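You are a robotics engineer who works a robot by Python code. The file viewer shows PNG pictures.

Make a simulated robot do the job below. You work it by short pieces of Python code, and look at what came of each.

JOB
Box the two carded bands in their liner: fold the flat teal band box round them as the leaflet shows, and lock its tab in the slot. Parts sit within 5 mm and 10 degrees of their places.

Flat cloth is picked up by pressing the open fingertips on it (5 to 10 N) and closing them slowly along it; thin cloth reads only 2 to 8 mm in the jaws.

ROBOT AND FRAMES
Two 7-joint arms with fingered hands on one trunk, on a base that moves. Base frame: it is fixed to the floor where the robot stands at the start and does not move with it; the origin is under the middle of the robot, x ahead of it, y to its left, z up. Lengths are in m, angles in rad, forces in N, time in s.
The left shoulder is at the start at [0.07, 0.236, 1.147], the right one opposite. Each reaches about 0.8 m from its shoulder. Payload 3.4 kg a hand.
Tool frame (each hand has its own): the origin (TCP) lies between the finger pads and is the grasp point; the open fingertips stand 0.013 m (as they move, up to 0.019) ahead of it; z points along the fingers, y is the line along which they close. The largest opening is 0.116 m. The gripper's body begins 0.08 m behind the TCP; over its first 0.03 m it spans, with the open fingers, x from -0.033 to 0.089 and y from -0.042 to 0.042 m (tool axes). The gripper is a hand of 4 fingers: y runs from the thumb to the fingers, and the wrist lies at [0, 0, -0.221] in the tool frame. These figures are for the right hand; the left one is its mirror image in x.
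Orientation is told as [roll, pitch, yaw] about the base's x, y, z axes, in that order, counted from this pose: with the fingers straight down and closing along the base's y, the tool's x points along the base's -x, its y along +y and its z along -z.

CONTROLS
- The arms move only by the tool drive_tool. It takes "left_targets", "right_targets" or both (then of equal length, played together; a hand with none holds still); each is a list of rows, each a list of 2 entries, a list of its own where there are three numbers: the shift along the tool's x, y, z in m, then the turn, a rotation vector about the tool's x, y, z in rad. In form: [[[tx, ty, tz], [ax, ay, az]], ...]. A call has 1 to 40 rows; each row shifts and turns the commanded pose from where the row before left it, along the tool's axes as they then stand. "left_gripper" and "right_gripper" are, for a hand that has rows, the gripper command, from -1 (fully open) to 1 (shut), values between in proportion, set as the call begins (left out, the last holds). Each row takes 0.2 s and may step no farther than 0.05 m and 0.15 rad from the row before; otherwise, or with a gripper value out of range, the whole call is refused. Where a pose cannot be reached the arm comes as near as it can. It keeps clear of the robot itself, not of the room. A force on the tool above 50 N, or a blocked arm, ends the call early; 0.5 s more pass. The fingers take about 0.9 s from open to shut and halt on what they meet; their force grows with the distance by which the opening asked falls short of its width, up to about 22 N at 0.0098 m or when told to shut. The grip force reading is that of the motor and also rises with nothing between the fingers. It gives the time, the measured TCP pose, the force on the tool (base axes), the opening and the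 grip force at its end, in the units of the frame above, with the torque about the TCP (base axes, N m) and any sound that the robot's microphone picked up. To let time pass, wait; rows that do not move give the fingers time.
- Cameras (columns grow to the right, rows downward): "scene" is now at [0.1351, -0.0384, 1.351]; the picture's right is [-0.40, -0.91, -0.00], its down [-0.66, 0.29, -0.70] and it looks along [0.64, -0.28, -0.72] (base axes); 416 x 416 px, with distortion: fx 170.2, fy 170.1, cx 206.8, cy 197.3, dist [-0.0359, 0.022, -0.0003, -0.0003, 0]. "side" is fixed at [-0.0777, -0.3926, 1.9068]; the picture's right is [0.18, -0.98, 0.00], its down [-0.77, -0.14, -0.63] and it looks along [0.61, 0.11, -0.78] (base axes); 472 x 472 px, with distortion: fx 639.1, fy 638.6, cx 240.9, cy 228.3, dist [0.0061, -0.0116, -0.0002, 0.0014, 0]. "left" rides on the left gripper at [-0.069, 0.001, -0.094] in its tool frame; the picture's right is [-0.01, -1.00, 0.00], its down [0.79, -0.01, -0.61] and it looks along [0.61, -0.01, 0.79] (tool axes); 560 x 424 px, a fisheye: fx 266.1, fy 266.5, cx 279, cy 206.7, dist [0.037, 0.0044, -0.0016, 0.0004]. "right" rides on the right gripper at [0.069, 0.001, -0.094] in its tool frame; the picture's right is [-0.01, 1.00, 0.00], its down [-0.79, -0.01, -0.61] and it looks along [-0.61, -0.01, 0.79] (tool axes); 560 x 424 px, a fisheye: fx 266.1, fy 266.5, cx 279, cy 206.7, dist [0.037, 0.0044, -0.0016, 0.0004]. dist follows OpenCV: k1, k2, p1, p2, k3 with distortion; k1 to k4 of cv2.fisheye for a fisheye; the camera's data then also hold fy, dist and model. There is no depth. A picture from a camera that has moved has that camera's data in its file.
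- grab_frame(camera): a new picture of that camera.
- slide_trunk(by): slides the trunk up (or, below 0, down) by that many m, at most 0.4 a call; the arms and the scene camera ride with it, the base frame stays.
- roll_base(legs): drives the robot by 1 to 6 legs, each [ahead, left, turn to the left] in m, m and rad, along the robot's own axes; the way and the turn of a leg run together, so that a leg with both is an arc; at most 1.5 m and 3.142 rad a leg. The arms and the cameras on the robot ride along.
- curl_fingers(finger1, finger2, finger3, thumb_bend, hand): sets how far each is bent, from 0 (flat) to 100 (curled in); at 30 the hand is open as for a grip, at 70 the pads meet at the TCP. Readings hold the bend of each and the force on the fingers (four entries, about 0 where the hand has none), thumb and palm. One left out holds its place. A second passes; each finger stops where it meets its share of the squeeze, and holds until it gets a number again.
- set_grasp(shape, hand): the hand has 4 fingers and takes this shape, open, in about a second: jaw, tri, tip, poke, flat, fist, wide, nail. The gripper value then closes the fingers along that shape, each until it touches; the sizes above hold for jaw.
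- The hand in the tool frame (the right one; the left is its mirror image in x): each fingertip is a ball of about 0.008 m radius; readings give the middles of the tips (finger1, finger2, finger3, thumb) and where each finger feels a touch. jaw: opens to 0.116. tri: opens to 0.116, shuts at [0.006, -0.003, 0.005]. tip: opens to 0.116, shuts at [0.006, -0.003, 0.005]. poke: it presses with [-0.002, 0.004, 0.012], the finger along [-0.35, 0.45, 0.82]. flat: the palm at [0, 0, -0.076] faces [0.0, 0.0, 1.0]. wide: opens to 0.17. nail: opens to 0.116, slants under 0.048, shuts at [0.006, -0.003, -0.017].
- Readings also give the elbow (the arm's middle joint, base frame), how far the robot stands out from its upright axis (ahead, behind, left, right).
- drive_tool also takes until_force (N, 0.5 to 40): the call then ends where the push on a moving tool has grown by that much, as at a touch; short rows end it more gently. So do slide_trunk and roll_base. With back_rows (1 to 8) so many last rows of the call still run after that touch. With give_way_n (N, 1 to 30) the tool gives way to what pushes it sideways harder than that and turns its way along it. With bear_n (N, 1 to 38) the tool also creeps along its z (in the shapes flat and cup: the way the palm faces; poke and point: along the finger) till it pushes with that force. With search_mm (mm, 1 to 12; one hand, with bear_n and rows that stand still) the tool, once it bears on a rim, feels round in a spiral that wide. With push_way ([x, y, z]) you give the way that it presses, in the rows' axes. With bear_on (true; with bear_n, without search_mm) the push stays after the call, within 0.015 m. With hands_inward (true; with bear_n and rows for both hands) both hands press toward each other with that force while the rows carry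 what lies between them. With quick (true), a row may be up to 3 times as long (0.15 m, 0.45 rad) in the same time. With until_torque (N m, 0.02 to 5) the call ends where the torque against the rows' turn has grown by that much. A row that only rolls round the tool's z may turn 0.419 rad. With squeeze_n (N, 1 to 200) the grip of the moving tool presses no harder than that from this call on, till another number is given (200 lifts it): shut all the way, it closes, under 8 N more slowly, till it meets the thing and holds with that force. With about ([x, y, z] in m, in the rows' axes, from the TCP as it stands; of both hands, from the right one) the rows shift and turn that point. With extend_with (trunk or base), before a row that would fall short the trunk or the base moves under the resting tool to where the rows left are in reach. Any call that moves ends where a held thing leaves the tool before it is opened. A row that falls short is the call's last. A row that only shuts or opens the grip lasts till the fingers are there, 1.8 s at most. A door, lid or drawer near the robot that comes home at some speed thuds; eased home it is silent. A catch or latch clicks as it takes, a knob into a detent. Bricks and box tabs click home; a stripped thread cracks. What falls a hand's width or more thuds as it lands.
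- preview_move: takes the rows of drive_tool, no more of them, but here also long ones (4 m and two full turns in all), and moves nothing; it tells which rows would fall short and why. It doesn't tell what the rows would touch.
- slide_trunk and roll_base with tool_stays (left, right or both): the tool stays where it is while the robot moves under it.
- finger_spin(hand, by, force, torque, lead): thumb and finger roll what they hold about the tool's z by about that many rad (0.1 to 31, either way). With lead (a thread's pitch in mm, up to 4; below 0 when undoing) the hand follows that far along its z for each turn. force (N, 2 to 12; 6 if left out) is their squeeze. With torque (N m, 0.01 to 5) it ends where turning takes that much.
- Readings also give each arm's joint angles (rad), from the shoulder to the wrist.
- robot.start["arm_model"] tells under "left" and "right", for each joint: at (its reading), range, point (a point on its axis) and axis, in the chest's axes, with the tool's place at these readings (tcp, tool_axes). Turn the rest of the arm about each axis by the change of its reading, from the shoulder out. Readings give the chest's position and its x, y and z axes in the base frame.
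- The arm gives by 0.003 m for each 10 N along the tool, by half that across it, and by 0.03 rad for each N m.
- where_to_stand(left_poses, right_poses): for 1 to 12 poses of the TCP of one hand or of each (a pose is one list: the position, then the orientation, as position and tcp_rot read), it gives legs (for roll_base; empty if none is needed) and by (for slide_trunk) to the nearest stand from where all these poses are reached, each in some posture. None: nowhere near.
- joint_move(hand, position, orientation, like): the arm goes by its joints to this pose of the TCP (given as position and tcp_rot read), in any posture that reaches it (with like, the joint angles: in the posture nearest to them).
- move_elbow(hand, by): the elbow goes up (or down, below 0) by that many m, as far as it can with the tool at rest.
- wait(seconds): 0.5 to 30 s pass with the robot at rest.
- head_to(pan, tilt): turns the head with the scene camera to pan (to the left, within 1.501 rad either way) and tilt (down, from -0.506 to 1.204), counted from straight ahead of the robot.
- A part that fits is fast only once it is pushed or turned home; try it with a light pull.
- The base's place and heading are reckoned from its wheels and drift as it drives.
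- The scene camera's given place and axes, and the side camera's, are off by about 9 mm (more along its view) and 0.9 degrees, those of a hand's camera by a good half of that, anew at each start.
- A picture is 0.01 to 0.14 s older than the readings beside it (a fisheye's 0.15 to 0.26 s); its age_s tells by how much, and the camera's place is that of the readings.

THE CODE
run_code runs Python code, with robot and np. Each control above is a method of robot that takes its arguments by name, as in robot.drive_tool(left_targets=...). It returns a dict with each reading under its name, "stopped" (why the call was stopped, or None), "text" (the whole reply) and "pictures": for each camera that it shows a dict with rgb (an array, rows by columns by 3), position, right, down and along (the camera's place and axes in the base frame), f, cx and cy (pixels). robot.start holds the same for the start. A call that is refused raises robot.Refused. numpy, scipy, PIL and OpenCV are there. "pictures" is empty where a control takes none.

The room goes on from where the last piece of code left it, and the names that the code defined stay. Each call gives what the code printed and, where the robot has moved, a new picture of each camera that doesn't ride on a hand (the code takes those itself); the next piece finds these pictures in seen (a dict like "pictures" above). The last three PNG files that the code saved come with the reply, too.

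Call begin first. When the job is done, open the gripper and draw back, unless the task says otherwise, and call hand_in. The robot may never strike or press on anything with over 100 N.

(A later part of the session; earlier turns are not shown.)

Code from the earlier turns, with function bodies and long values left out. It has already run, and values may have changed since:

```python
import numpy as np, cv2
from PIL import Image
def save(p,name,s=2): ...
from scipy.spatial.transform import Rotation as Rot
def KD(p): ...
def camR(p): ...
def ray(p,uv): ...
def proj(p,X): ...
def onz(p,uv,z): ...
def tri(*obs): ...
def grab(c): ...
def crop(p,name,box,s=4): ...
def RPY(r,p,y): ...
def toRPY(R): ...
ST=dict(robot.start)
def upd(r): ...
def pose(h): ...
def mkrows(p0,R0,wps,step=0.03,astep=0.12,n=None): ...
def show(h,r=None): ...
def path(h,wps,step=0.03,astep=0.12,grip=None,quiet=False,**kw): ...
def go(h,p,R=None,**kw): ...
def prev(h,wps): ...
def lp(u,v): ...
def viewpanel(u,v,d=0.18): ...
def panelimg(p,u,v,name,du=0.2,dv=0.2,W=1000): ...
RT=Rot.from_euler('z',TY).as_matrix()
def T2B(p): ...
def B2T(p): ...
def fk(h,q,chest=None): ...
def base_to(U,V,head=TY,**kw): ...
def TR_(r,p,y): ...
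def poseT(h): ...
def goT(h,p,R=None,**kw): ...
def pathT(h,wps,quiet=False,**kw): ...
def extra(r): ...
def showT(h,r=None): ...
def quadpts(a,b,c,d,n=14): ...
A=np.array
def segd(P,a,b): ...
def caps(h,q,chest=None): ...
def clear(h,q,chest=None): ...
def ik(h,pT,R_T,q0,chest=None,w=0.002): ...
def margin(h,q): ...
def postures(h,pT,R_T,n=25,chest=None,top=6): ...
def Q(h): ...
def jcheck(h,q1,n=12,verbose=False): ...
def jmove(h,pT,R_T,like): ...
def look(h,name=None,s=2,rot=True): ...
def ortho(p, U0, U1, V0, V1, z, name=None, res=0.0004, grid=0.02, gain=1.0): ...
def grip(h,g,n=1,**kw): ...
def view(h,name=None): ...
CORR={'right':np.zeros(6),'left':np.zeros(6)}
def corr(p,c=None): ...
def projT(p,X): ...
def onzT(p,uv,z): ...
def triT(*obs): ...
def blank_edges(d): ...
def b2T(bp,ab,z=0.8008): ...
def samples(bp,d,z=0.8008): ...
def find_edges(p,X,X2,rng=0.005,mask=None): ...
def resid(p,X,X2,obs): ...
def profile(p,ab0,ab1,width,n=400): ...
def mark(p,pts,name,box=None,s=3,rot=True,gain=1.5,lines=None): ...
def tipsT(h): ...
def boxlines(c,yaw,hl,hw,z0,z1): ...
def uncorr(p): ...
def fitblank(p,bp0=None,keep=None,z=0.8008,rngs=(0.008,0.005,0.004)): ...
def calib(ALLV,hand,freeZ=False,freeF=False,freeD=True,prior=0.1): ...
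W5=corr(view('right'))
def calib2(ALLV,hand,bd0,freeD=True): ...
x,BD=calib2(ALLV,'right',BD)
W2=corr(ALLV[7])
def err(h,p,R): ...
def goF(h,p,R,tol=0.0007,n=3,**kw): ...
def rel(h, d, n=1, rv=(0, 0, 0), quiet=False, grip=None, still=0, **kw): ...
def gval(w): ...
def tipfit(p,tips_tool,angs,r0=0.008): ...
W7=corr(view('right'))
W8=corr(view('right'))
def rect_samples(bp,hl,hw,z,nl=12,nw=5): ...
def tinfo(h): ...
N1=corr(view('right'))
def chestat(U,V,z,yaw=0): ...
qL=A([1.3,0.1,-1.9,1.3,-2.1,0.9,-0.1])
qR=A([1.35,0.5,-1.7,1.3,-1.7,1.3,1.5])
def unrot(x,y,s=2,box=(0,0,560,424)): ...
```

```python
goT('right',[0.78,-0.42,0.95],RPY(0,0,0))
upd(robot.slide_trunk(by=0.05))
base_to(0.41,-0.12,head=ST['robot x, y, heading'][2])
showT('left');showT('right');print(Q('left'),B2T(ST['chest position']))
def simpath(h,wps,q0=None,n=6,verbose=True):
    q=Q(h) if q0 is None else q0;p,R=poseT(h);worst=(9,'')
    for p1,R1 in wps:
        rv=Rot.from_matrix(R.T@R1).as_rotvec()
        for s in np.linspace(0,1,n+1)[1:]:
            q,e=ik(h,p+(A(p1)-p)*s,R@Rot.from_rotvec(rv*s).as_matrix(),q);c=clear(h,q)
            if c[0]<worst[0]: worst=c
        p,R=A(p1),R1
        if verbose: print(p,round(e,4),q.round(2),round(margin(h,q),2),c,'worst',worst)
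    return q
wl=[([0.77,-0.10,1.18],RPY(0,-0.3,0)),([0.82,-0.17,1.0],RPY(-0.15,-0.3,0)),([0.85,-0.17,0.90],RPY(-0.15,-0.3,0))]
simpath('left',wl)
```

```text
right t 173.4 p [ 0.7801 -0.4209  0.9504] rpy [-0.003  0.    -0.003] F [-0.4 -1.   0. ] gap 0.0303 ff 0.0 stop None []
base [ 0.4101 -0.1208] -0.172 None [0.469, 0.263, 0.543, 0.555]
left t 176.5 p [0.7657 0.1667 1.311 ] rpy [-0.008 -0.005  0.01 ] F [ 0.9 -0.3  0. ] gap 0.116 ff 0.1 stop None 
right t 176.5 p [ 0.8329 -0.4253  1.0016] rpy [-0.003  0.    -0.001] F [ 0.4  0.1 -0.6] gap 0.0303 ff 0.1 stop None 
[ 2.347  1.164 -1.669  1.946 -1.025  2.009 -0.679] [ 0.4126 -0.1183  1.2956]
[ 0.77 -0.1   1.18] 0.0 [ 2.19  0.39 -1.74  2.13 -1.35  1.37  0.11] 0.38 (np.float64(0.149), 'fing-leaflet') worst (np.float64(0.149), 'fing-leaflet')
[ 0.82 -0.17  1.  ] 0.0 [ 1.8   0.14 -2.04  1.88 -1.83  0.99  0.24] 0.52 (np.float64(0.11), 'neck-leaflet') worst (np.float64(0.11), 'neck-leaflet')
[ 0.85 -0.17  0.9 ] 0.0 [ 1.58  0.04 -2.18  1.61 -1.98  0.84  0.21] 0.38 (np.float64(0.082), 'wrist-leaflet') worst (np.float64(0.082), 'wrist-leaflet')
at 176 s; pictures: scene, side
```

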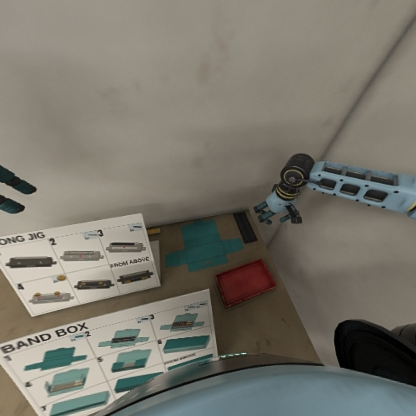

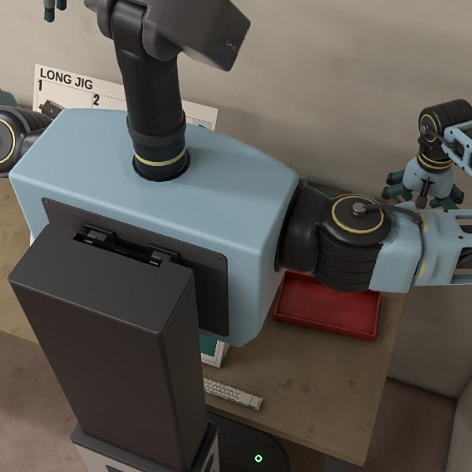

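```python
def chk(h): print('   q',Q(h).round(2),clear(h,Q(h)))
LV=[]
for P,R in [([0.77,-0.10,1.18],RPY(0,-0.3,0)),([0.82,-0.17,1.0],RPY(-0.1,-0.3,0))]:
    goT('left',P,R);chk('left')
for P,R in [([0.87,-0.19,0.93],RPY(0,-0.1,0)),([0.87,-0.17,0.92],RPY(0,-0.1,0.8)),([0.86,-0.16,0.92],RPY(0,-0.1,1.57))]:
    goT('left',P,R);chk('left');LV.append(view('left'))
    if clear('left',Q('left'))[0]<0.03: break
Image.fromarray(np.vstack([np.hstack([v['rgb'] for v in LV[:2]]),np.hstack([LV[-1]['rgb']]*2)]).astype(np.uint8)).save('a.png')
```

```text
left t 179.0 p [ 0.7677 -0.1032  1.1773] rpy [ 0.006 -0.292  0.005] F [-0.1  0.3  0.4] gap 0.116 ff 0.0 stop None []
   q [ 2.19  0.39 -1.74  2.15 -1.34  1.38  0.14] (np.float64(0.145), 'fing-leaflet')
left t 181.0 p [ 0.8232 -0.1688  1.0028] rpy [-0.101 -0.298 -0.008] F [-0.6  0.5 -0.5] gap 0.116 ff 0.1 stop None []
   q [ 1.84  0.11 -2.05  1.87 -1.79  1.01  0.24] (np.float64(0.112), 'neck-leaflet')
left t 182.2 p [ 0.869  -0.1888  0.9277] rpy [ 0.    -0.102  0.002] F [ 0.4  0.4 -0.6] gap 0.116 ff 0.0 stop None []
   q [ 1.57 -0.09 -2.06  1.29 -1.53  1.08 -0.18] (np.float64(0.075), 'cam-wall')
left t 184.7 p [ 0.871  -0.1709  0.9217] rpy [-0.001 -0.103  0.799] F [ 0.6 -0.1  0.7] gap 0.116 ff 0.0 stop None []
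   q [ 1.56 -0.1  -2.08  1.24 -1.5   1.14  0.56] (np.float64(0.092), 'cam-wall')
left t 187.1 p [ 0.8604 -0.1596  0.9184] rpy [ 0.002 -0.099  1.569] F [-0.4  0.   0.1] gap 0.116 ff 0.1 stop None []
   q [ 1.56 -0.1  -2.1   1.22 -1.42  1.17  1.28] (np.float64(0.066), 'cam-leaflet')
at 188 s; pictures: scene, side, a.png
```

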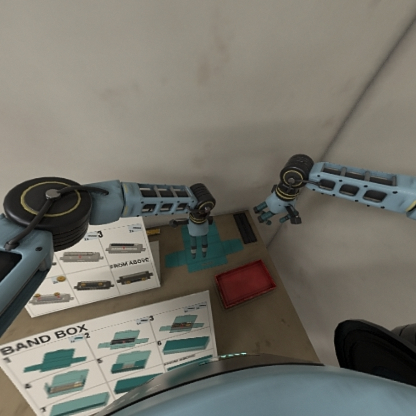

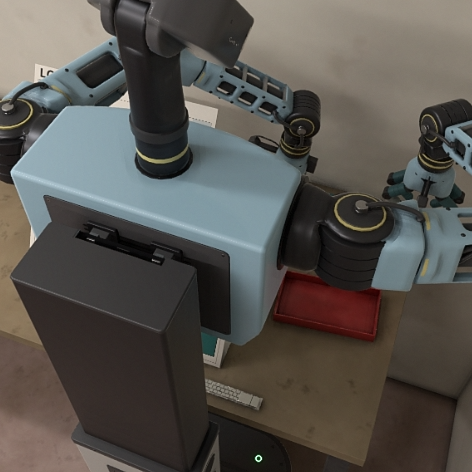

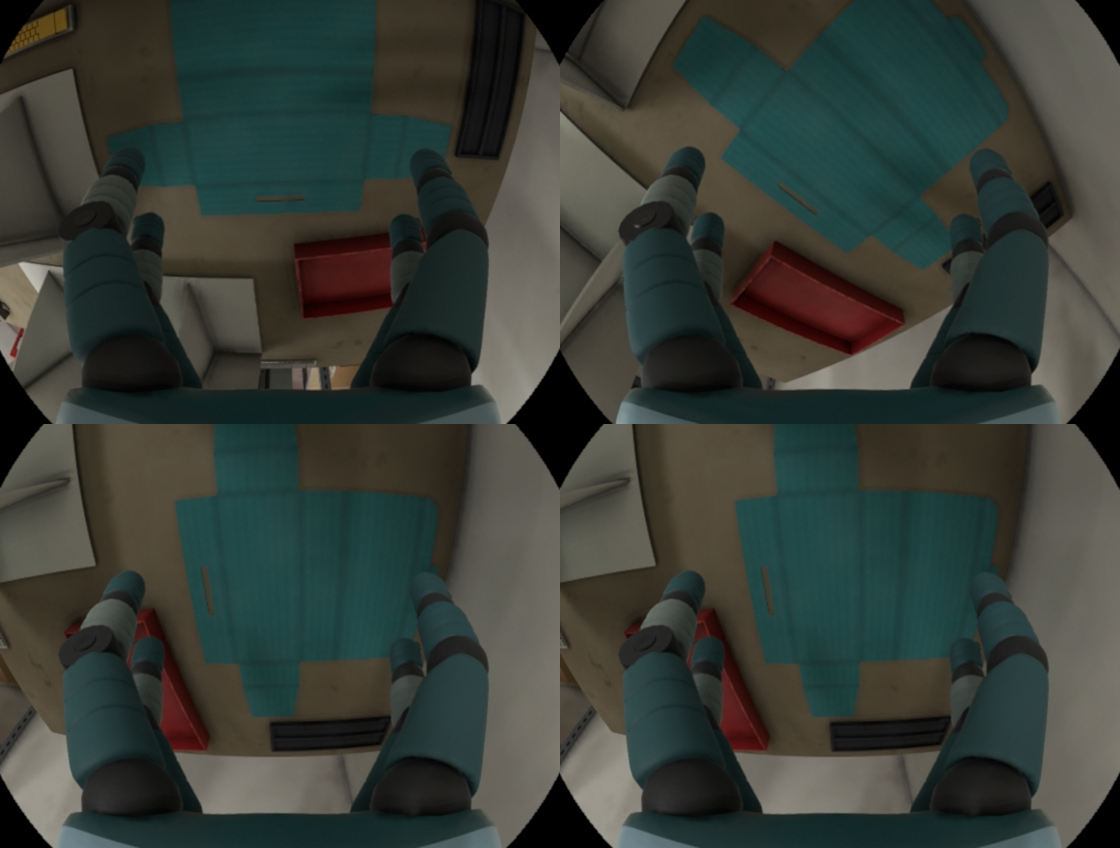

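```python
for P,R in [([0.85,-0.20,0.87],RPY(0,-0.2,2.4)),([0.86,-0.19,0.87],RPY(0,-0.1,0.4)),([0.86,-0.2,0.91],RPY(0,-0.15,-0.9))]:
    goT('left',P,R);chk('left');LV.append(view('left'))
x,_=calib2(LV,'left',BD,freeD=False);CORR['left']=x[:6];BP=x[6:9]
for v in LV: print(fitblank(corr(v)))
o=tipfit(corr(LV[0]),ST['left_fingertips'],[(210,370),(210,370),(170,330),(170,330)])
```

```text
left t 190.4 p [ 0.8511 -0.1981  0.8711] rpy [-0.001 -0.198  2.401] F [0.1 0.7 0.1] gap 0.116 ff 0.2 stop None []
   q [ 1.3  -0.38 -2.08  0.63 -1.34  1.32  1.84] (np.float64(0.075), 'wrist-wall')
left t 194.9 p [ 0.8608 -0.192   0.8716] rpy [-0.001 -0.097  0.397] F [-0.8 -0.6  0.1] gap 0.116 ff 0.0 stop None []
   q [ 1.4  -0.16 -2.07  1.13 -1.63  1.09  0.19] (np.float64(0.088), 'cam-wall')
left t 198.1 p [ 0.8597 -0.1993  0.9087] rpy [ 0.004 -0.154 -0.9  ] F [-1.2 -0.8 -0.5] gap 0.116 ff 0.0 stop None []
   q [ 1.5  -0.02 -2.02  1.35 -1.63  0.98 -1.05] (np.float64(0.097), 'fore-leaflet')
0.3082141004154939 [ 0.0013 -0.0013  0.0031 -0.0022  0.0023  0.0003] [ 0.8491 -0.1908  0.0472] [ 0.0819 -0.067   0.0315  0.1676  0.1528  0.1629]
[[ 0.5 -0.1 -0.1  0.3  0.8 -0.6]
 [ 0.2 -0.3 -0.5  0.5  0.2  0.5]
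 [-0.2  0.3 -0.3 -0.8 -0.2 -0.3]
 [ 0.3  0.4  0.2 -0.8  0.1  0.3]
 [-1.1 -0.2  1.   1.1 -1.1 -1.2]
 [ 0.4 -0.1 -0.2 -0.3  0.2  1.3]]
(array([ 0.8489, -0.1901,  0.0462]), 58, 0.00018)
(array([ 0.8485, -0.1911,  0.0477]), 71, 0.00016)
(array([ 0.8494, -0.1903,  0.0468]), 66, 0.00015)
(array([ 0.8484, -0.1907,  0.0475]), 44, 9e-05)
(array([ 0.8491, -0.1921,  0.0436]), 44, 0.00029)
(array([ 0.8494, -0.1904,  0.0486]), 65, 0.00014)
1 proj [127.8 161.2] seen [127.8 161.2] r 0.0102
13 proj [148.9 225.5] seen [149.3 226.8] r 0.0075
13 proj [403.5 227.2] seen [403.8 229. ] r 0.0078
Traceback (most recent call last):
  File "code41", line 6, in <module>
    o=tipfit(corr(LV[0]),ST['left_fingertips'],[(210,370),(210,370),(170,330),(170,330)])
  File "code30", line 12, in tipfit
    d=ray(p,E);s=least_squares(lambda x:np.arccos(np.clip(d@ray(p,x[:2])[0],-1,1))*dist-x[2],np.r_[uv,r0])
  File "code2", line 14, in ray
    n=n.reshape(-1,2); d=np.c_[n,np.ones(len(n))]@camR(p).T
      ^^^^^^^^^
AttributeError: 'NoneType' object has no attribute 'reshape'
at 199 s; pictures: scene, side
```

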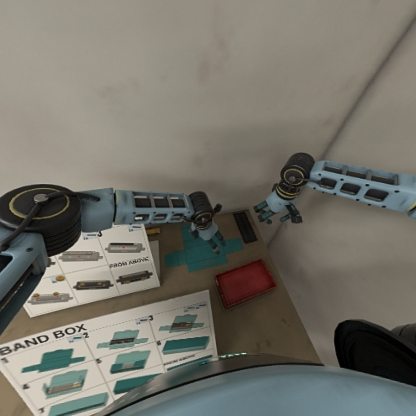

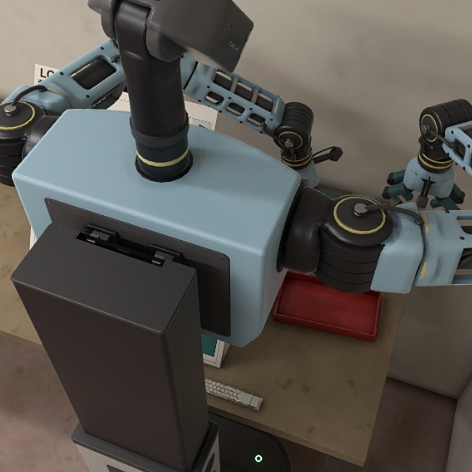

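```python
def toolplane(p,uv,x):
    tp,tR=p['tcp'];d=ray(p,uv)@tR;o=tR.T@(p['position']-tp);return o+d*((x-o[0])/d[:,0])[:,None]
mark(N1,None,'a.png',s=2,gain=2)
```

```text
at 199 s; pictures: a.png
```

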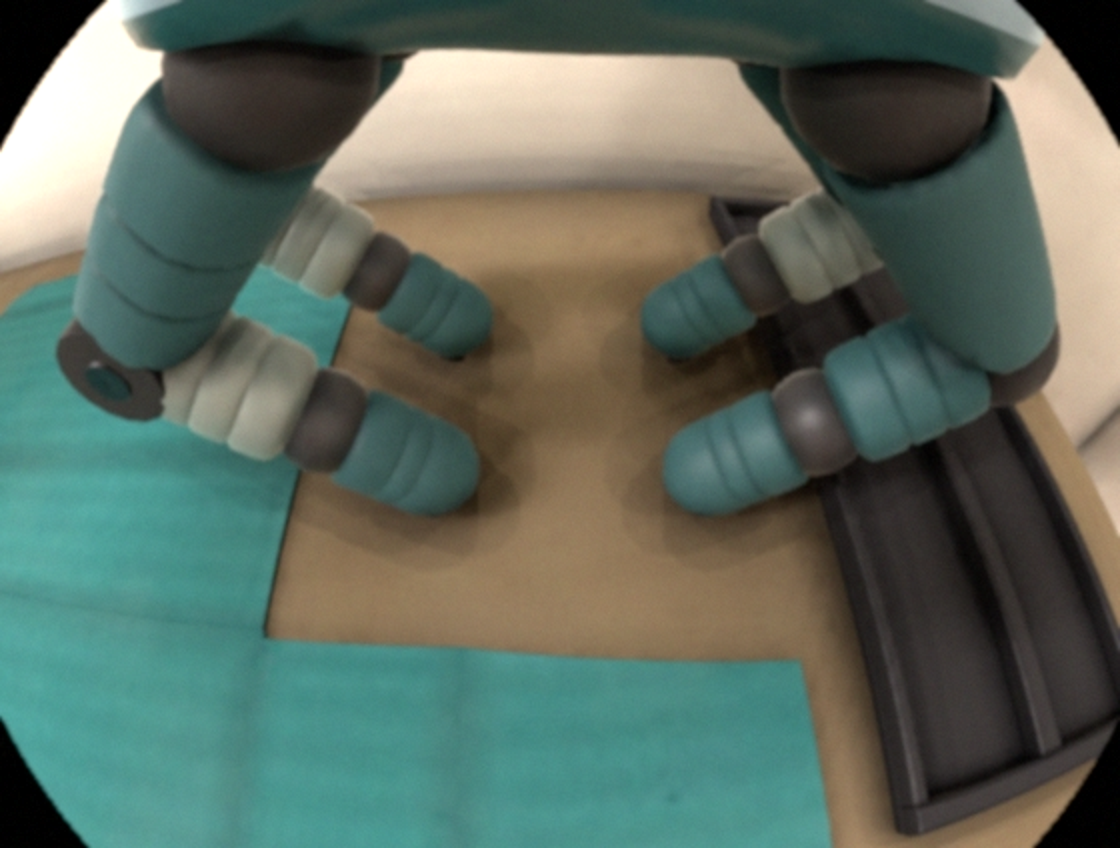

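```python
for n,(x,y),X in [('tip',(432,470),0.019),('dip',(326,420),0.019),('pip',(108,380),0.031),('mcp',(272,85),0.019),('tipR',(710,470),0.019),('dipR',(814,420),0.019),('mcpR',(886,100),0.019),('far tip',(456,320),-0.019),('far dip',(377,272),-0.019),('nail',(457,359),-0.017)]:
    print(n,toolplane(N1,[unrot(x,y)],X))
print(toolplane(W7,[unrot(358,530),unrot(318,483)],0.019),toolplane(W7,[unrot(172,408)],0.031))
print(toolplane(W8,[unrot(488,533),unrot(428,487)],0.019),toolplane(W8,[unrot(253,436)],0.031))
print(toolplane(W5,[unrot(262,525),unrot(250,500)],0.019),toolplane(W5,[unrot(170,408)],0.031))
```

```text
tip [[ 0.019   0.0212 -0.0163]]
dip [[ 0.019   0.0353 -0.0295]]
pip [[ 0.031   0.054  -0.0525]]
mcp [[ 0.019   0.0261 -0.0771]]
tipR [[ 0.019  -0.0244 -0.0164]]
dipR [[ 0.019  -0.0379 -0.0298]]
mcpR [[ 0.019  -0.0289 -0.0769]]
far tip [[-0.019   0.0221 -0.0152]]
far dip [[-0.019   0.0364 -0.0284]]
nail [[-0.017   0.0229 -0.0056]]
[[ 0.019   0.0406  0.004 ]
 [ 0.019   0.0425 -0.0141]] [[ 0.031   0.0457 -0.0496]]
[[ 0.019   0.0139  0.0042]
 [ 0.019   0.0222 -0.0126]] [[ 0.031   0.036  -0.0428]]
[[ 0.019   0.064   0.0076]
 [ 0.019   0.0612 -0.0034]] [[ 0.031   0.0456 -0.0464]]
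at 199 s; pictures: none, as the robot has not moved
```

```python
def Ra(ax,a): return Rot.from_rotvec(A(ax,float)*a).as_matrix()
EX,EY,EZ=np.eye(3)
RH=Ra(EX,-0.15)@Ra(EY,-0.1)@RPY(0,0,1.57)
goT('left',[0.85,-0.16,0.89],RPY(0,-0.1,0.3),grip=0.85);
goT('left',[0.85,-0.16,0.84],RH);chk('left')
r=rel('left',[0,0,-0.03],n=15,until_force=2.5);tinfo('left')
r=rel('left',[0,0,0],n=6,bear_n=6,bear_on=True);tinfo('left');chk('left')
RN=Ra(EZ,0.047-0.097)@Ra(EY,0.19)@RPY(0,0,np.pi/2)
NAIL=A([0,-0.0213,-0.008])
tgt=b2T(BP,[[0.029+0.008,-0.143]],0.80)[0];PN=tgt-RN@NAIL;print(tgt,PN)
simpath('right',[(PN+[0,0,0.08],RN),(PN,RN)])
```

```text
left t 201.1 p [ 0.8503 -0.1588  0.8909] rpy [-0.001 -0.096  0.297] F [-0.3  0.3  1.4] gap 0.0089 ff 0.1 stop None []
left t 203.9 p [ 0.849  -0.1613  0.8406] rpy [-0.105  0.145  1.572] F [ 0.2 -0.3  0.2] gap 0.0085 ff 0.1 stop None []
   q [ 1.34  0.09 -2.05  1.37 -1.83  0.87  1.44] (np.float64(0.05), 'fore-leaflet')
left t 206.9 p [ 0.8492 -0.1611  0.82  ] rpy [-0.102  0.143  1.572] F [-0.6 -0.8  0.5] gap 0.0087 ff 0.2 stop stopped in row 12 (left hand): the force on the tool changed by as much as was asked; the commanded pose now lies on the row's line, as far along as the tool got ['left_touch: [[-0.0226, 0.013, 0.0147], -, -, -]', "stopped in row 12 (left hand): the force on the tool changed by as much as was asked; the commanded pose now lies on the row's line, as far along as the tool got"]
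  tips [[0.8388, -0.1441, 0.8109], [0.8381, -0.1808, 0.8167], [0.862, -0.181, 0.8186], [0.8622, -0.1422, 0.8142]] ff [0.8, 0.0, 0.0, 0.1, 0.1, 0.0]
left t 208.5 p [ 0.8477 -0.1614  0.8201] rpy [-0.102  0.14   1.569] F [-1.   2.1  6.2] gap 0.0087 ff 0.0 stop None ['left_mean force: [-0.65, 1.44, 4.84]', 'left_still pressing with: 6', 'left_touch: [[-0.0227, 0.012, 0.0138], -, -, -]', 'right_mean force: [-0.11, -0.04, 0.05]']
  tips [[0.8371, -0.1433, 0.8111], [0.8366, -0.1811, 0.8167], [0.8605, -0.1813, 0.8186], [0.8608, -0.1425, 0.8144]] ff [7.2, 0.1, 0.0, 0.0, 0.0, 0.0]
   q [ 1.29  0.05 -2.08  1.28 -1.82  0.84  1.41] (np.float64(0.047), 'fore-leaflet')
[ 0.8928 -0.3319  0.8   ] [ 0.8704 -0.3308  0.7962]
[ 0.8704 -0.3308  0.8762] 0.0 [ 1.27  0.7  -1.78  1.42 -1.61  1.27  0.78] 0.74 (np.float64(0.048), 'wrist-wall') worst (np.float64(0.048), 'wrist-wall')
[ 0.8704 -0.3308  0.7962] 0.0 [ 1.12  0.56 -1.81  1.15 -1.62  1.13  0.68] 0.76 (np.float64(0.05), 'wrist-wall') worst (np.float64(0.048), 'wrist-wall')
at 209 s; pictures: scene, side
```

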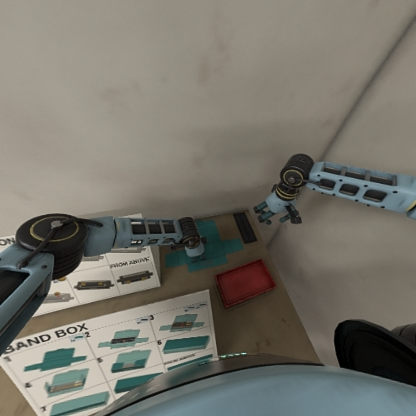

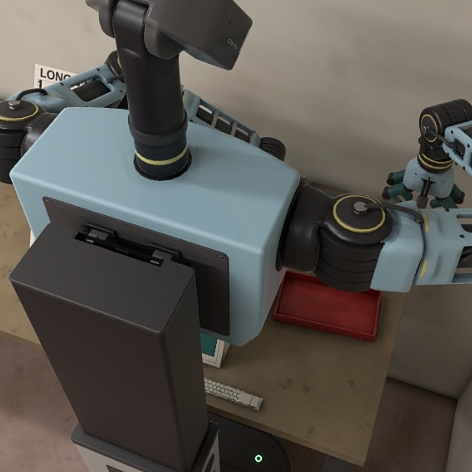

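```python
rel('left',[0,0,0.025],n=3)
RH=Ra(EX,-0.12)@RPY(0,0,1.57)
goF('left',[0.845,-0.175,0.835],RH,grip=gval(0.085));chk('left')
r=rel('left',[0,0,-0.03],n=15,until_force=2.5);tinfo('left')
r=rel('left',[0,0,0],n=8,bear_n=8,bear_on=True);tinfo('left');chk('left')
goT('right',PN+[0,-0.03,0.10],RN,quiet=True)
goF('right',PN+[0,0,0.015],RN);chk('right');tinfo('right')
a=corr(view('right'));mark(a,tipsT('right'),'a.png',s=2,gain=1.8)
b=corr(view('left'));mark(b,tipsT('right'),'b.png',s=2,gain=1.8)
print(fitblank(b))
```

```text
left t 209.6 p [ 0.8489 -0.1617  0.8422] rpy [-0.105  0.146  1.571] F [0.3 0.3 0.1] gap 0.0092 ff 0.1 stop None []
left t 212.0 p [ 0.845  -0.1758  0.8343] rpy [-0.001  0.122  1.573] F [ 0.3 -0.1 -0.9] gap 0.0849 ff 0.2 stop None []
   q [ 1.28  0.01 -2.01  1.2  -1.66  0.94  1.26] (np.float64(0.049), 'fore-leaflet')
left t 215.0 p [ 0.8431 -0.1768  0.8172] rpy [0.    0.122 1.575] F [ 0.3  0.9 -0.1] gap 0.0849 ff 0.1 stop stopped in row 13 (left hand): the force on the tool changed by as much as was asked; the commanded pose now lies on the row's line, as far along as the tool got ["stopped in row 13 (left hand): the force on the tool changed by as much as was asked; the commanded pose now lies on the row's line, as far along as the tool got"]
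  tips [[0.7913, -0.159, 0.8107], [0.7935, -0.1966, 0.8143], [0.8934, -0.1961, 0.8149], [0.8937, -0.1579, 0.8103]] ff [0.0, 0.0, 0.0, 0.1, 0.0, 0.1]
left t 216.7 p [ 0.8445 -0.1774  0.817 ] rpy [0.    0.117 1.576] F [ 1.2 -0.9  7.5] gap 0.0849 ff 0.0 stop None ['left_mean force: [-0.04, 0.3, 6.95]', 'left_still pressing with: 8', 'left_touch: [[-0.0234, 0.0562, 0.012], -, -, [-0.0232, -0.0563, 0.012]]', 'right_mean force: [-0.04, 0.11, -0.09]']
  tips [[0.7939, -0.1593, 0.81], [0.7949, -0.1972, 0.814], [0.8948, -0.1966, 0.8146], [0.8951, -0.1584, 0.8102]] ff [4.9, 0.0, 0.0, 0.0, 2.5, 0.0]
   q [ 1.23 -0.03 -2.02  1.11 -1.66  0.92  1.23] (np.float64(0.048), 'fore-leaflet')
right t 224.9 p [ 0.8695 -0.3309  0.8101] rpy [0.188 0.    1.523] F [-0.6 -0.6  0.5] gap 0.0303 ff 0.1 stop None ['left_still pressing with: 8', 'left_touch: [[-0.0235, 0.0563, 0.0121], -, -, [-0.0229, -0.0567, 0.0118]]']
   q [ 1.14  0.61 -1.8   1.25 -1.64  1.16  0.73] (np.float64(0.052), 'wrist-wall')
  tips [[0.8496, -0.3485, 0.8317], [0.8512, -0.3108, 0.8312], [0.8961, -0.3123, 0.8231], [0.894, -0.3512, 0.8243]] ff [0.0, 0.1, 0.0, 0.0, 0.0, 0.0]
(array([ 0.8503, -0.1911,  0.0487]), 41, 0.00027)
at 226 s; pictures: scene, side, a.png, b.png
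```

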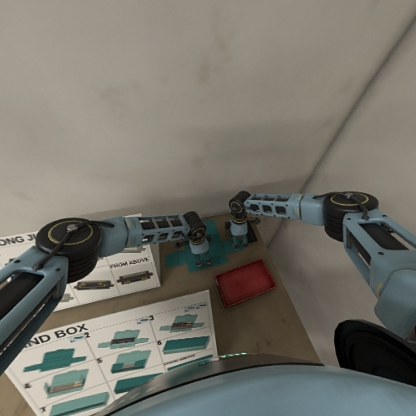

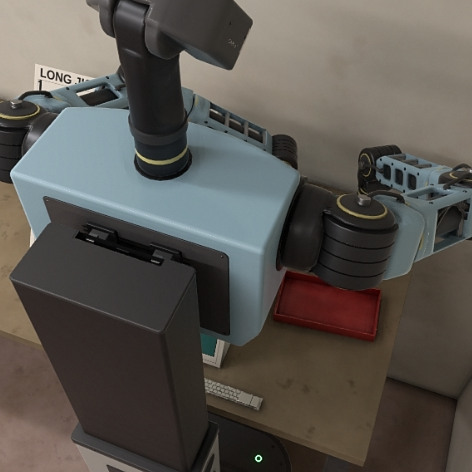

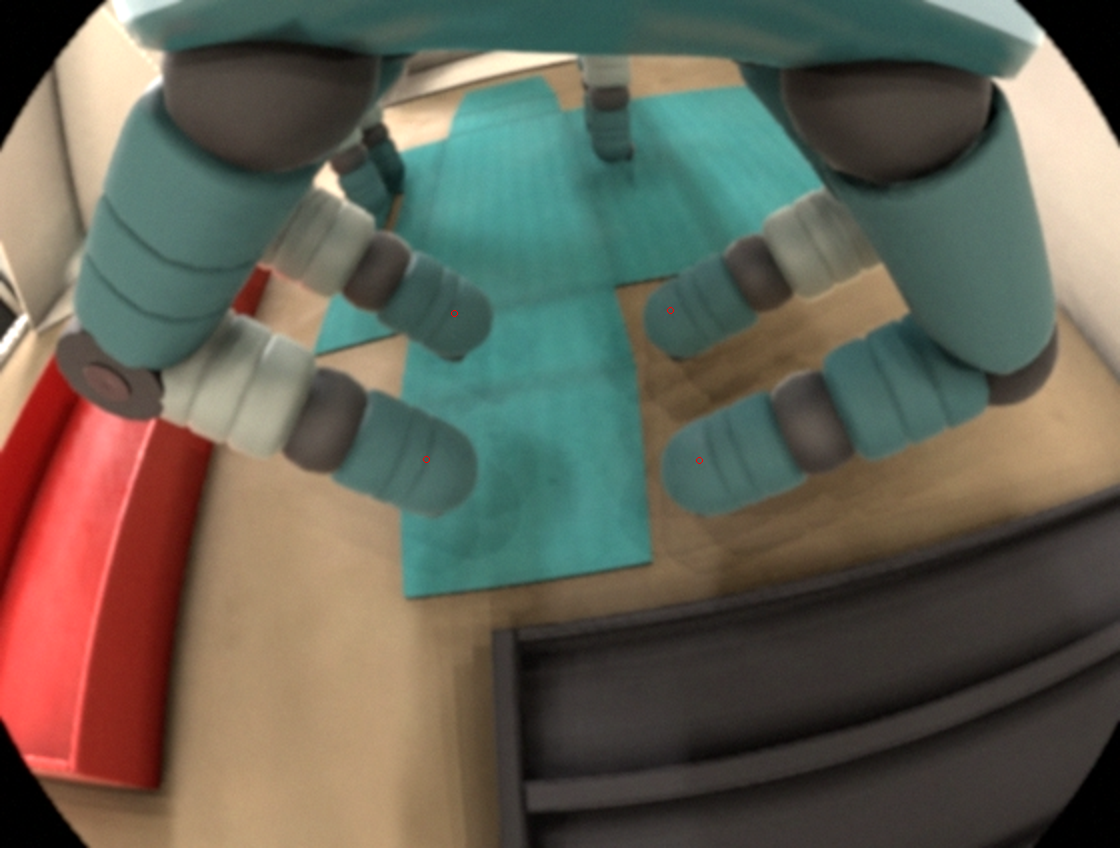

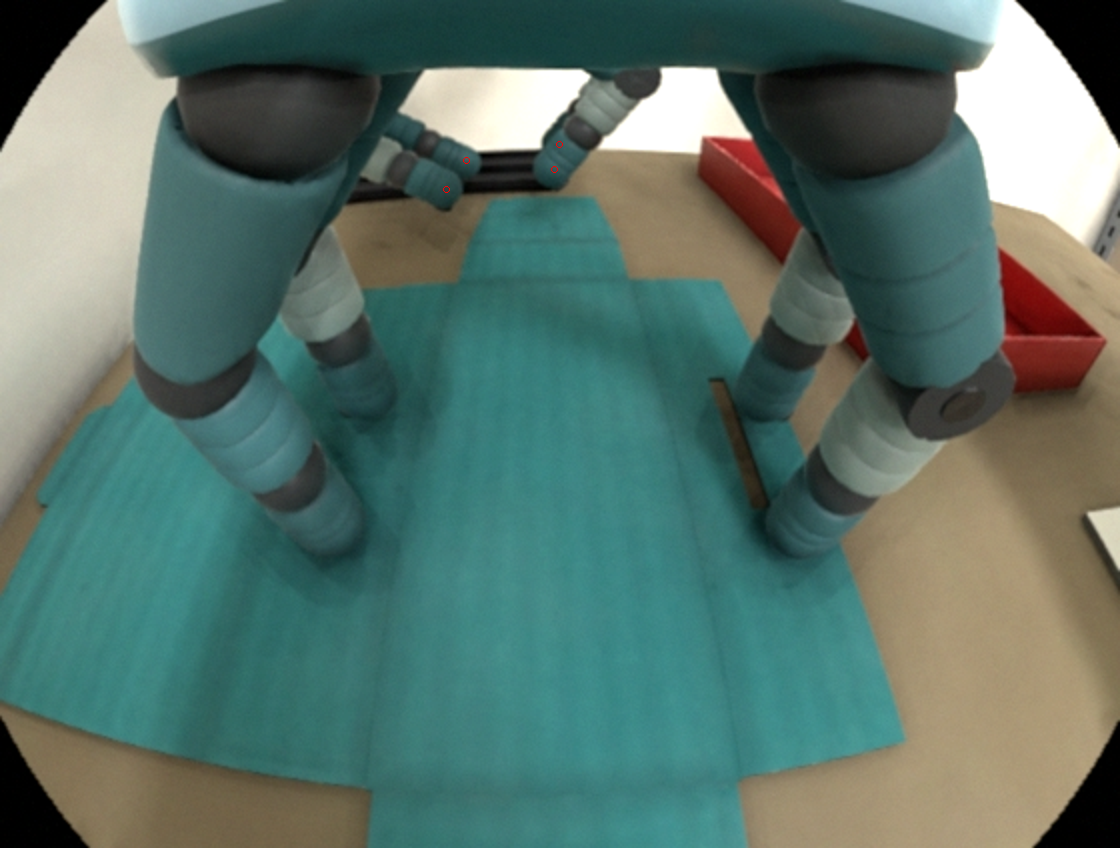

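```python
def touchT(h,r):
    p,R=poseT(h);t=r.get(h+'_touch')
    if t is None: return None
    try: return [None if (x is None or isinstance(x,str)) else (R@A(x,float)+p).round(4).tolist() for x in t]
    except Exception as e: return t
r=rel('right',[0,0,-0.02],n=16,until_force=2);tinfo('right');print(r.get('right_touch'))
dn=-Ra(EZ,0.047-0.097)@EX
def pw(h,d): return (poseT(h)[1].T@A(d,float)).tolist()
for i in range(4):
    r=rel('right',dn*0.004,n=4,bear_n=2.5,push_way=pw('right',[0,0,-1]),still=2);tinfo('right');print(touchT('right',r))
a=corr(view('right'));mark(a,tipsT('right'),'a.png',box=(130,100,430,300),s=4,gain=1.8)
b=corr(view('left'));mark(b,tipsT('right'),'b.png',box=(220,270,380,380),s=7,gain=1.8)
print(fitblank(b))
```

```text
right t 229.3 p [ 0.8687 -0.3308  0.7956] rpy [ 0.187 -0.002  1.524] F [-1.3 -0.   1.2] gap 0.0301 ff 0.0 stop stopped in row 15 (right hand): the force on the tool changed by as much as was asked; the commanded pose now lies on the row's line, as far along as the tool got ['left_still pressing with: 8', 'left_touch: [[-0.0227, 0.0564, 0.0119], -, -, [-0.0239, -0.056, 0.0127]]', 'right_touch: [-, -, [-0.0185, -0.0214, -0.008], [0.0195, -0.0207, -0.0078]]', "stopped in row 15 (right hand): the force on the tool changed by as much as was asked; the commanded pose now lies on the row's line, as far along as the tool got"]
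  tips [[0.8487, -0.3485, 0.8172], [0.8503, -0.3108, 0.8167], [0.8951, -0.3129, 0.8076], [0.8937, -0.3516, 0.8075]] ff [0.0, 0.0, 0.7, 0.1, 1.1, 0.0]
[None, None, [-0.0185, -0.0214, -0.008], [0.0195, -0.0207, -0.0078]]
right t 231.2 p [ 0.8656 -0.3319  0.7957] rpy [0.187 0.    1.524] F [ 0.4 -0.5  2.2] gap 0.0311 ff 0.1 stop None ['left_mean force: [-0.38, -0.33, 7.18]', 'left_still pressing with: 8', 'left_touch: [[-0.0227, 0.0562, 0.0118], -, -, [-0.0224, -0.0562, 0.0122]]', 'right_mean force: [0.4, 0.06, 1.98]', 'right_touch: [-, -, [-0.0185, -0.0219, -0.008], [0.0198, -0.0222, -0.0084]]']
  tips [[0.8457, -0.3495, 0.8173], [0.8472, -0.3118, 0.8168], [0.8921, -0.3139, 0.8077], [0.8913, -0.3511, 0.8085]] ff [0.0, 0.0, 0.5, 0.1, 1.8, 0.0]
[None, None, [0.8895, -0.3145, 0.7995], [0.8881, -0.3528, 0.7998]]
right t 232.7 p [ 0.8607 -0.3309  0.7965] rpy [ 0.186 -0.002  1.524] F [1.9 0.5 2.1] gap 0.0307 ff 0.1 stop None ['left_mean force: [-0.32, -0.6, 7.58]', 'left_still pressing with: 8', 'left_touch: [[-0.0225, 0.0565, 0.0122], -, -, [-0.0237, -0.0563, 0.0112]]', 'right_mean force: [1.59, 0.29, 2.72]', 'right_touch: [-, -, [-0.0213, -0.0226, -0.0095], [0.0182, -0.0212, -0.0074]]']
  tips [[0.8407, -0.3485, 0.8181], [0.8422, -0.3109, 0.8176], [0.8885, -0.3134, 0.81], [0.8856, -0.3513, 0.809]] ff [0.0, 0.0, 2.4, 0.0, 1.0, 0.1]
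[None, None, [0.8856, -0.3108, 0.8017], [0.882, -0.3501, 0.7998]]
right t 234.6 p [ 0.8567 -0.3316  0.7965] rpy [ 0.187 -0.002  1.523] F [ 2.5 -1.7  1.4] gap 0.0303 ff 0.1 stop None ['left_mean force: [-1.5, 0.76, 7.79]', 'left_still pressing with: 8', 'left_touch: [[-0.0229, 0.0564, 0.0117], -, -, [-0.0236, -0.0562, 0.0124]]', 'right_mean force: [3.12, -1.62, 2.36]', 'right_touch: [-, -, [-0.0225, -0.0215, -0.0082], -]']
  tips [[0.8368, -0.3493, 0.8181], [0.8384, -0.3116, 0.8176], [0.8835, -0.3138, 0.8089], [0.8822, -0.3519, 0.81]] ff [0.1, 0.1, 3.0, 0.0, 0.1, 0.0]
[None, None, [0.8804, -0.3103, 0.8006], None]
right t 236.1 p [ 0.8544 -0.331   0.7961] rpy [ 0.188 -0.002  1.522] F [ 4.1 -1.2  3.2] gap 0.0307 ff 0.1 stop None ['left_mean force: [-1.75, 1.12, 7.8]', 'left_still pressing with: 8', 'left_touch: [[-0.0235, 0.0544, 0.0125], -, -, [-0.024, -0.0562, 0.0123]]', 'right_mean force: [3.03, -1.86, 1.62]', 'right_touch: [-, -, [-0.0213, -0.0214, -0.0088], [0.0192, -0.0226, -0.0091]]']
  tips [[0.8344, -0.3486, 0.8177], [0.836, -0.3109, 0.8172], [0.8814, -0.3136, 0.8089], [0.8798, -0.3513, 0.8096]] ff [0.1, 0.1, 4.3, 0.1, 1.3, 0.0]
[None, None, [0.8781, -0.3108, 0.8008], [0.8773, -0.3513, 0.8008]]
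(array([ 0.8451, -0.1911,  0.0027]), 36, 0.00034)
at 237 s; pictures: scene, side, a.png, b.png
```

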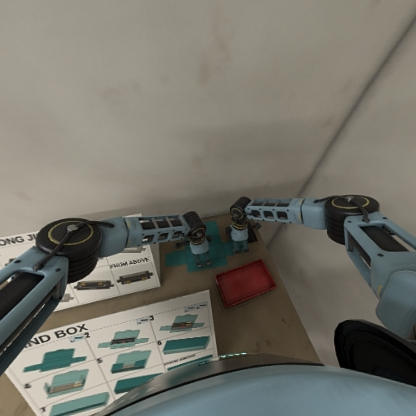

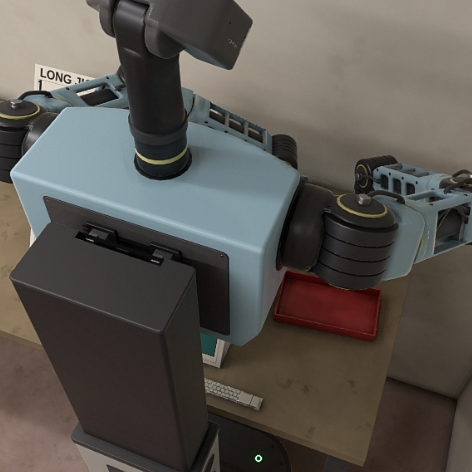

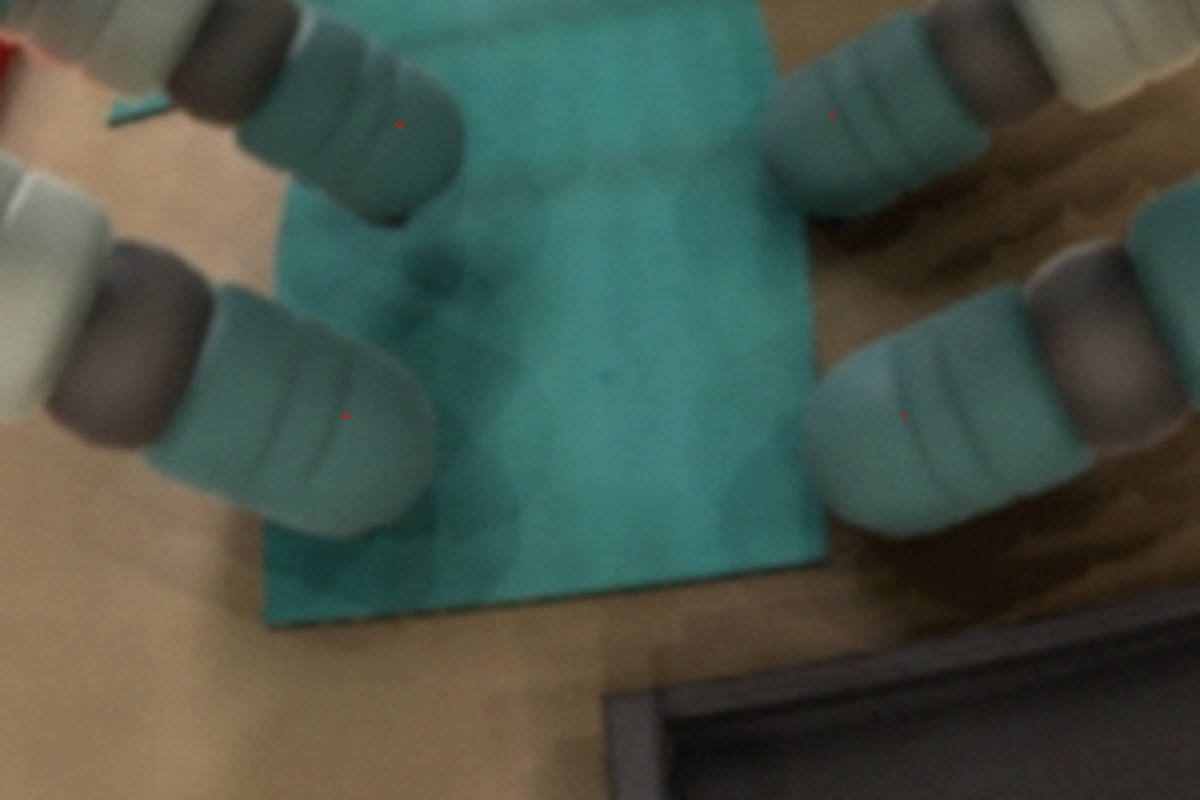

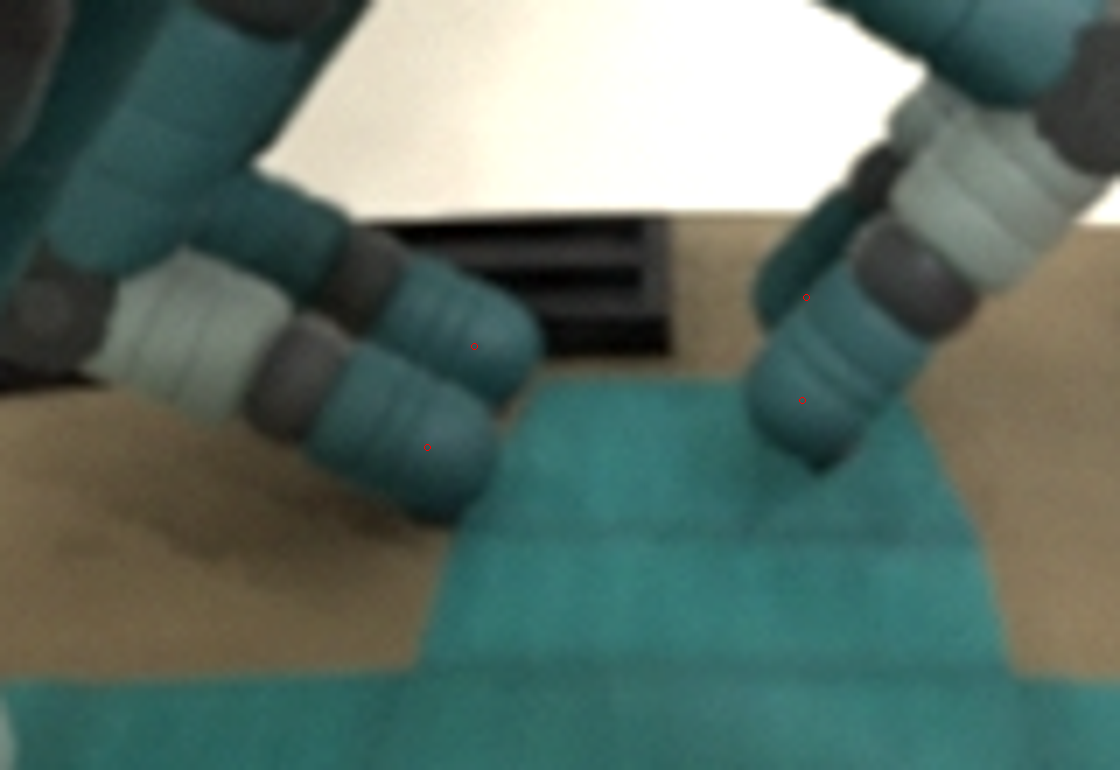

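```python
r=rel('right',dn*0.001+[0,0,0.008],n=6,still=1);tinfo('right');print(touchT('right',r))
a=corr(view('right'));mark(a,tipsT('right'),'a.png',box=(130,100,430,300),s=4,gain=1.8)
b=corr(view('left'));mark(b,tipsT('right'),'b.png',box=(220,270,380,380),s=7,gain=1.8)
```

```text
right t 238.9 p [ 0.8514 -0.3316  0.8032] rpy [ 0.185 -0.002  1.524] F [-0.5 -0.7  0.2] gap 0.0309 ff 0.1 stop None ['left_still pressing with: 8', 'left_touch: [[-0.0231, 0.0559, 0.0117], -, -, [-0.0228, -0.0545, 0.0117]]']
  tips [[0.8314, -0.3492, 0.8248], [0.833, -0.3116, 0.8243], [0.8785, -0.3139, 0.8173], [0.8773, -0.3521, 0.8171]] ff [0.0, 0.0, 0.0, 0.0, 0.1, 0.0]
None
at 240 s; pictures: scene, side, a.png, b.png
```

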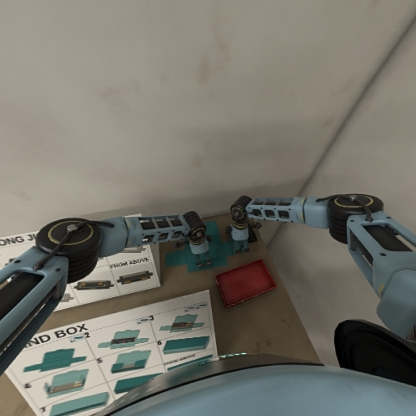

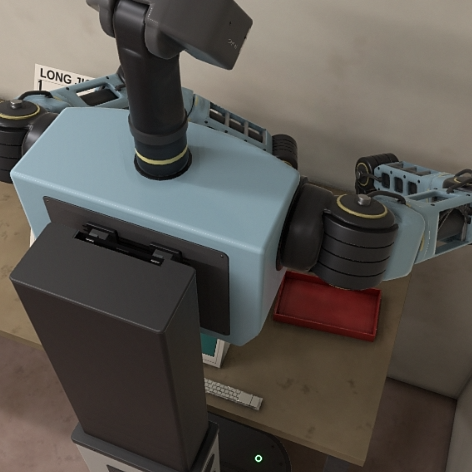

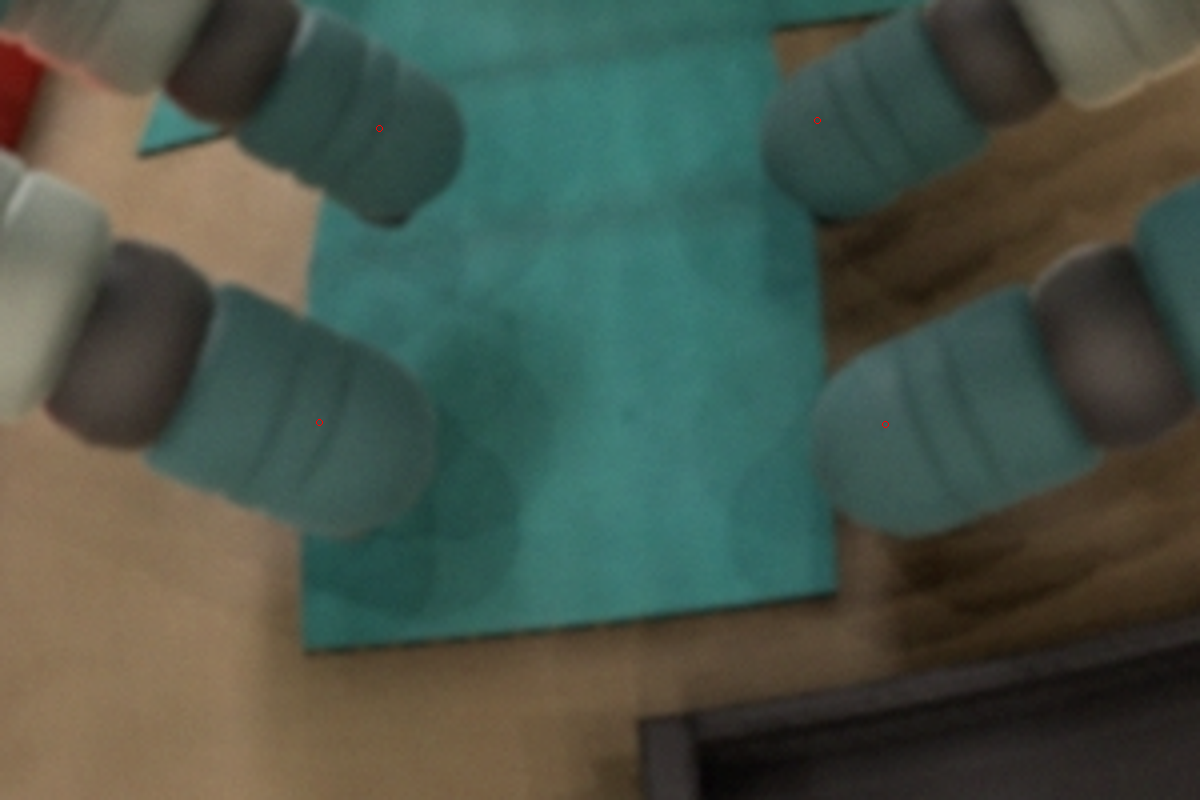

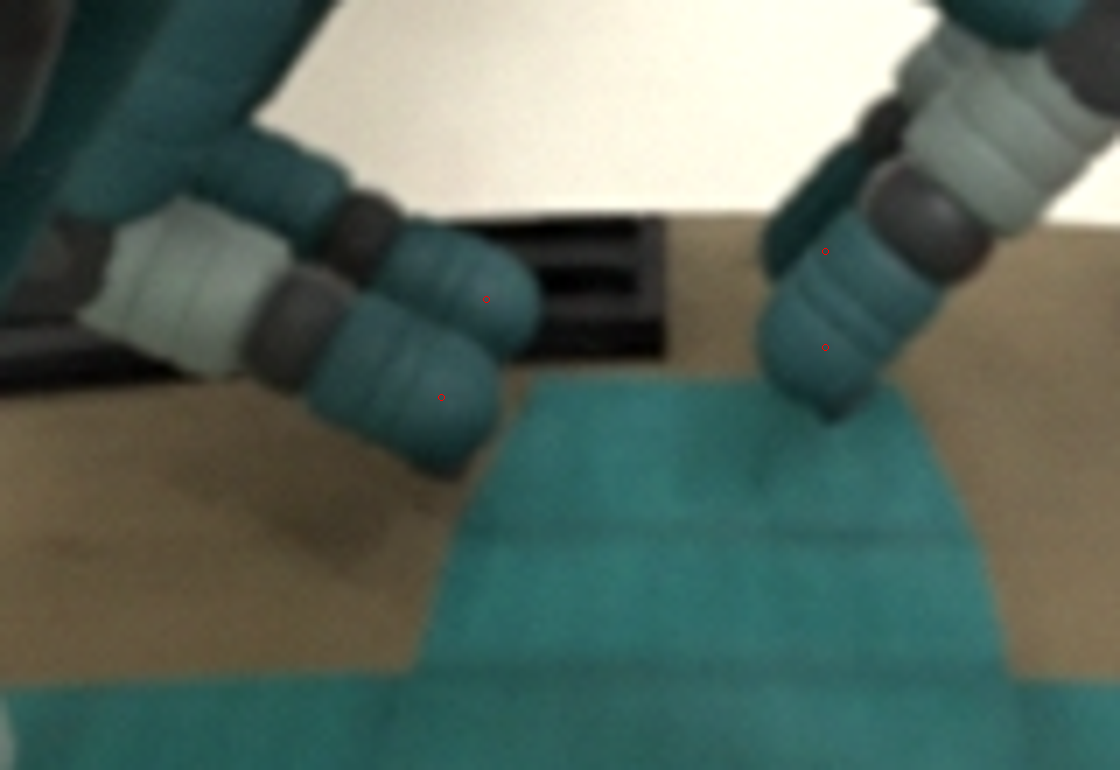

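```python
rel('right',[0.003,0,0.02],n=3)
goT('right',[0.85,-0.42,0.95],RPY(0,0,1.0))
rel('left',[0,0,0.03],n=3)
goT('left',[0.86,-0.17,0.90],RPY(0,-0.1,0.3),grip=-1);chk('left')
a=corr(view('left'));BP=fitblank(a,A([0.845,-0.191,0.003]))[0];print(BP)
wl=[([0.95,-0.10,0.88],Ra(EY,-0.25)@Ra(EX,0.15)@RPY(0,0,-1.57))]
simpath('left',wl)
```

```text
right t 241.2 p [ 0.8546 -0.331   0.8231] rpy [ 0.185 -0.002  1.524] F [-0.8 -0.9  1. ] gap 0.0312 ff 0.1 stop None ['left_still pressing with: 8', 'left_touch: [[-0.0232, 0.0561, 0.0124], -, -, [-0.0242, -0.0551, 0.0114]]']
right t 242.9 p [ 0.8495 -0.4166  0.9494] rpy [0.001 0.007 0.996] F [-0.8 -0.2  0.6] gap 0.0312 ff 0.0 stop None ['left_still pressing with: 8', 'left_touch: [[-0.0226, 0.0557, 0.0123], -, -, [-0.0232, -0.0566, 0.013]]']
left t 244.1 p [ 0.8443 -0.1784  0.8434] rpy [-0.002  0.122  1.572] F [-0.3  0.4 -0.1] gap 0.0856 ff 0.1 stop None []
left t 246.8 p [ 0.8589 -0.1697  0.901 ] rpy [ 0.003 -0.096  0.297] F [0.1 0.  0.8] gap 0.1151 ff 0.1 stop None []
   q [ 1.47 -0.03 -2.02  1.31 -1.67  1.12  0.13] (np.float64(0.089), 'cam-wall')
[ 0.846  -0.1915  0.0008]
[ 0.95 -0.1   0.88] 0.0 [ 1.45 -0.06 -2.16  1.05 -1.71  1.05 -1.87] 0.35 (np.float64(0.043), 'fore-leaflet') worst (np.float64(0.043), 'fore-leaflet')
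at 247 s; pictures: scene, side
```

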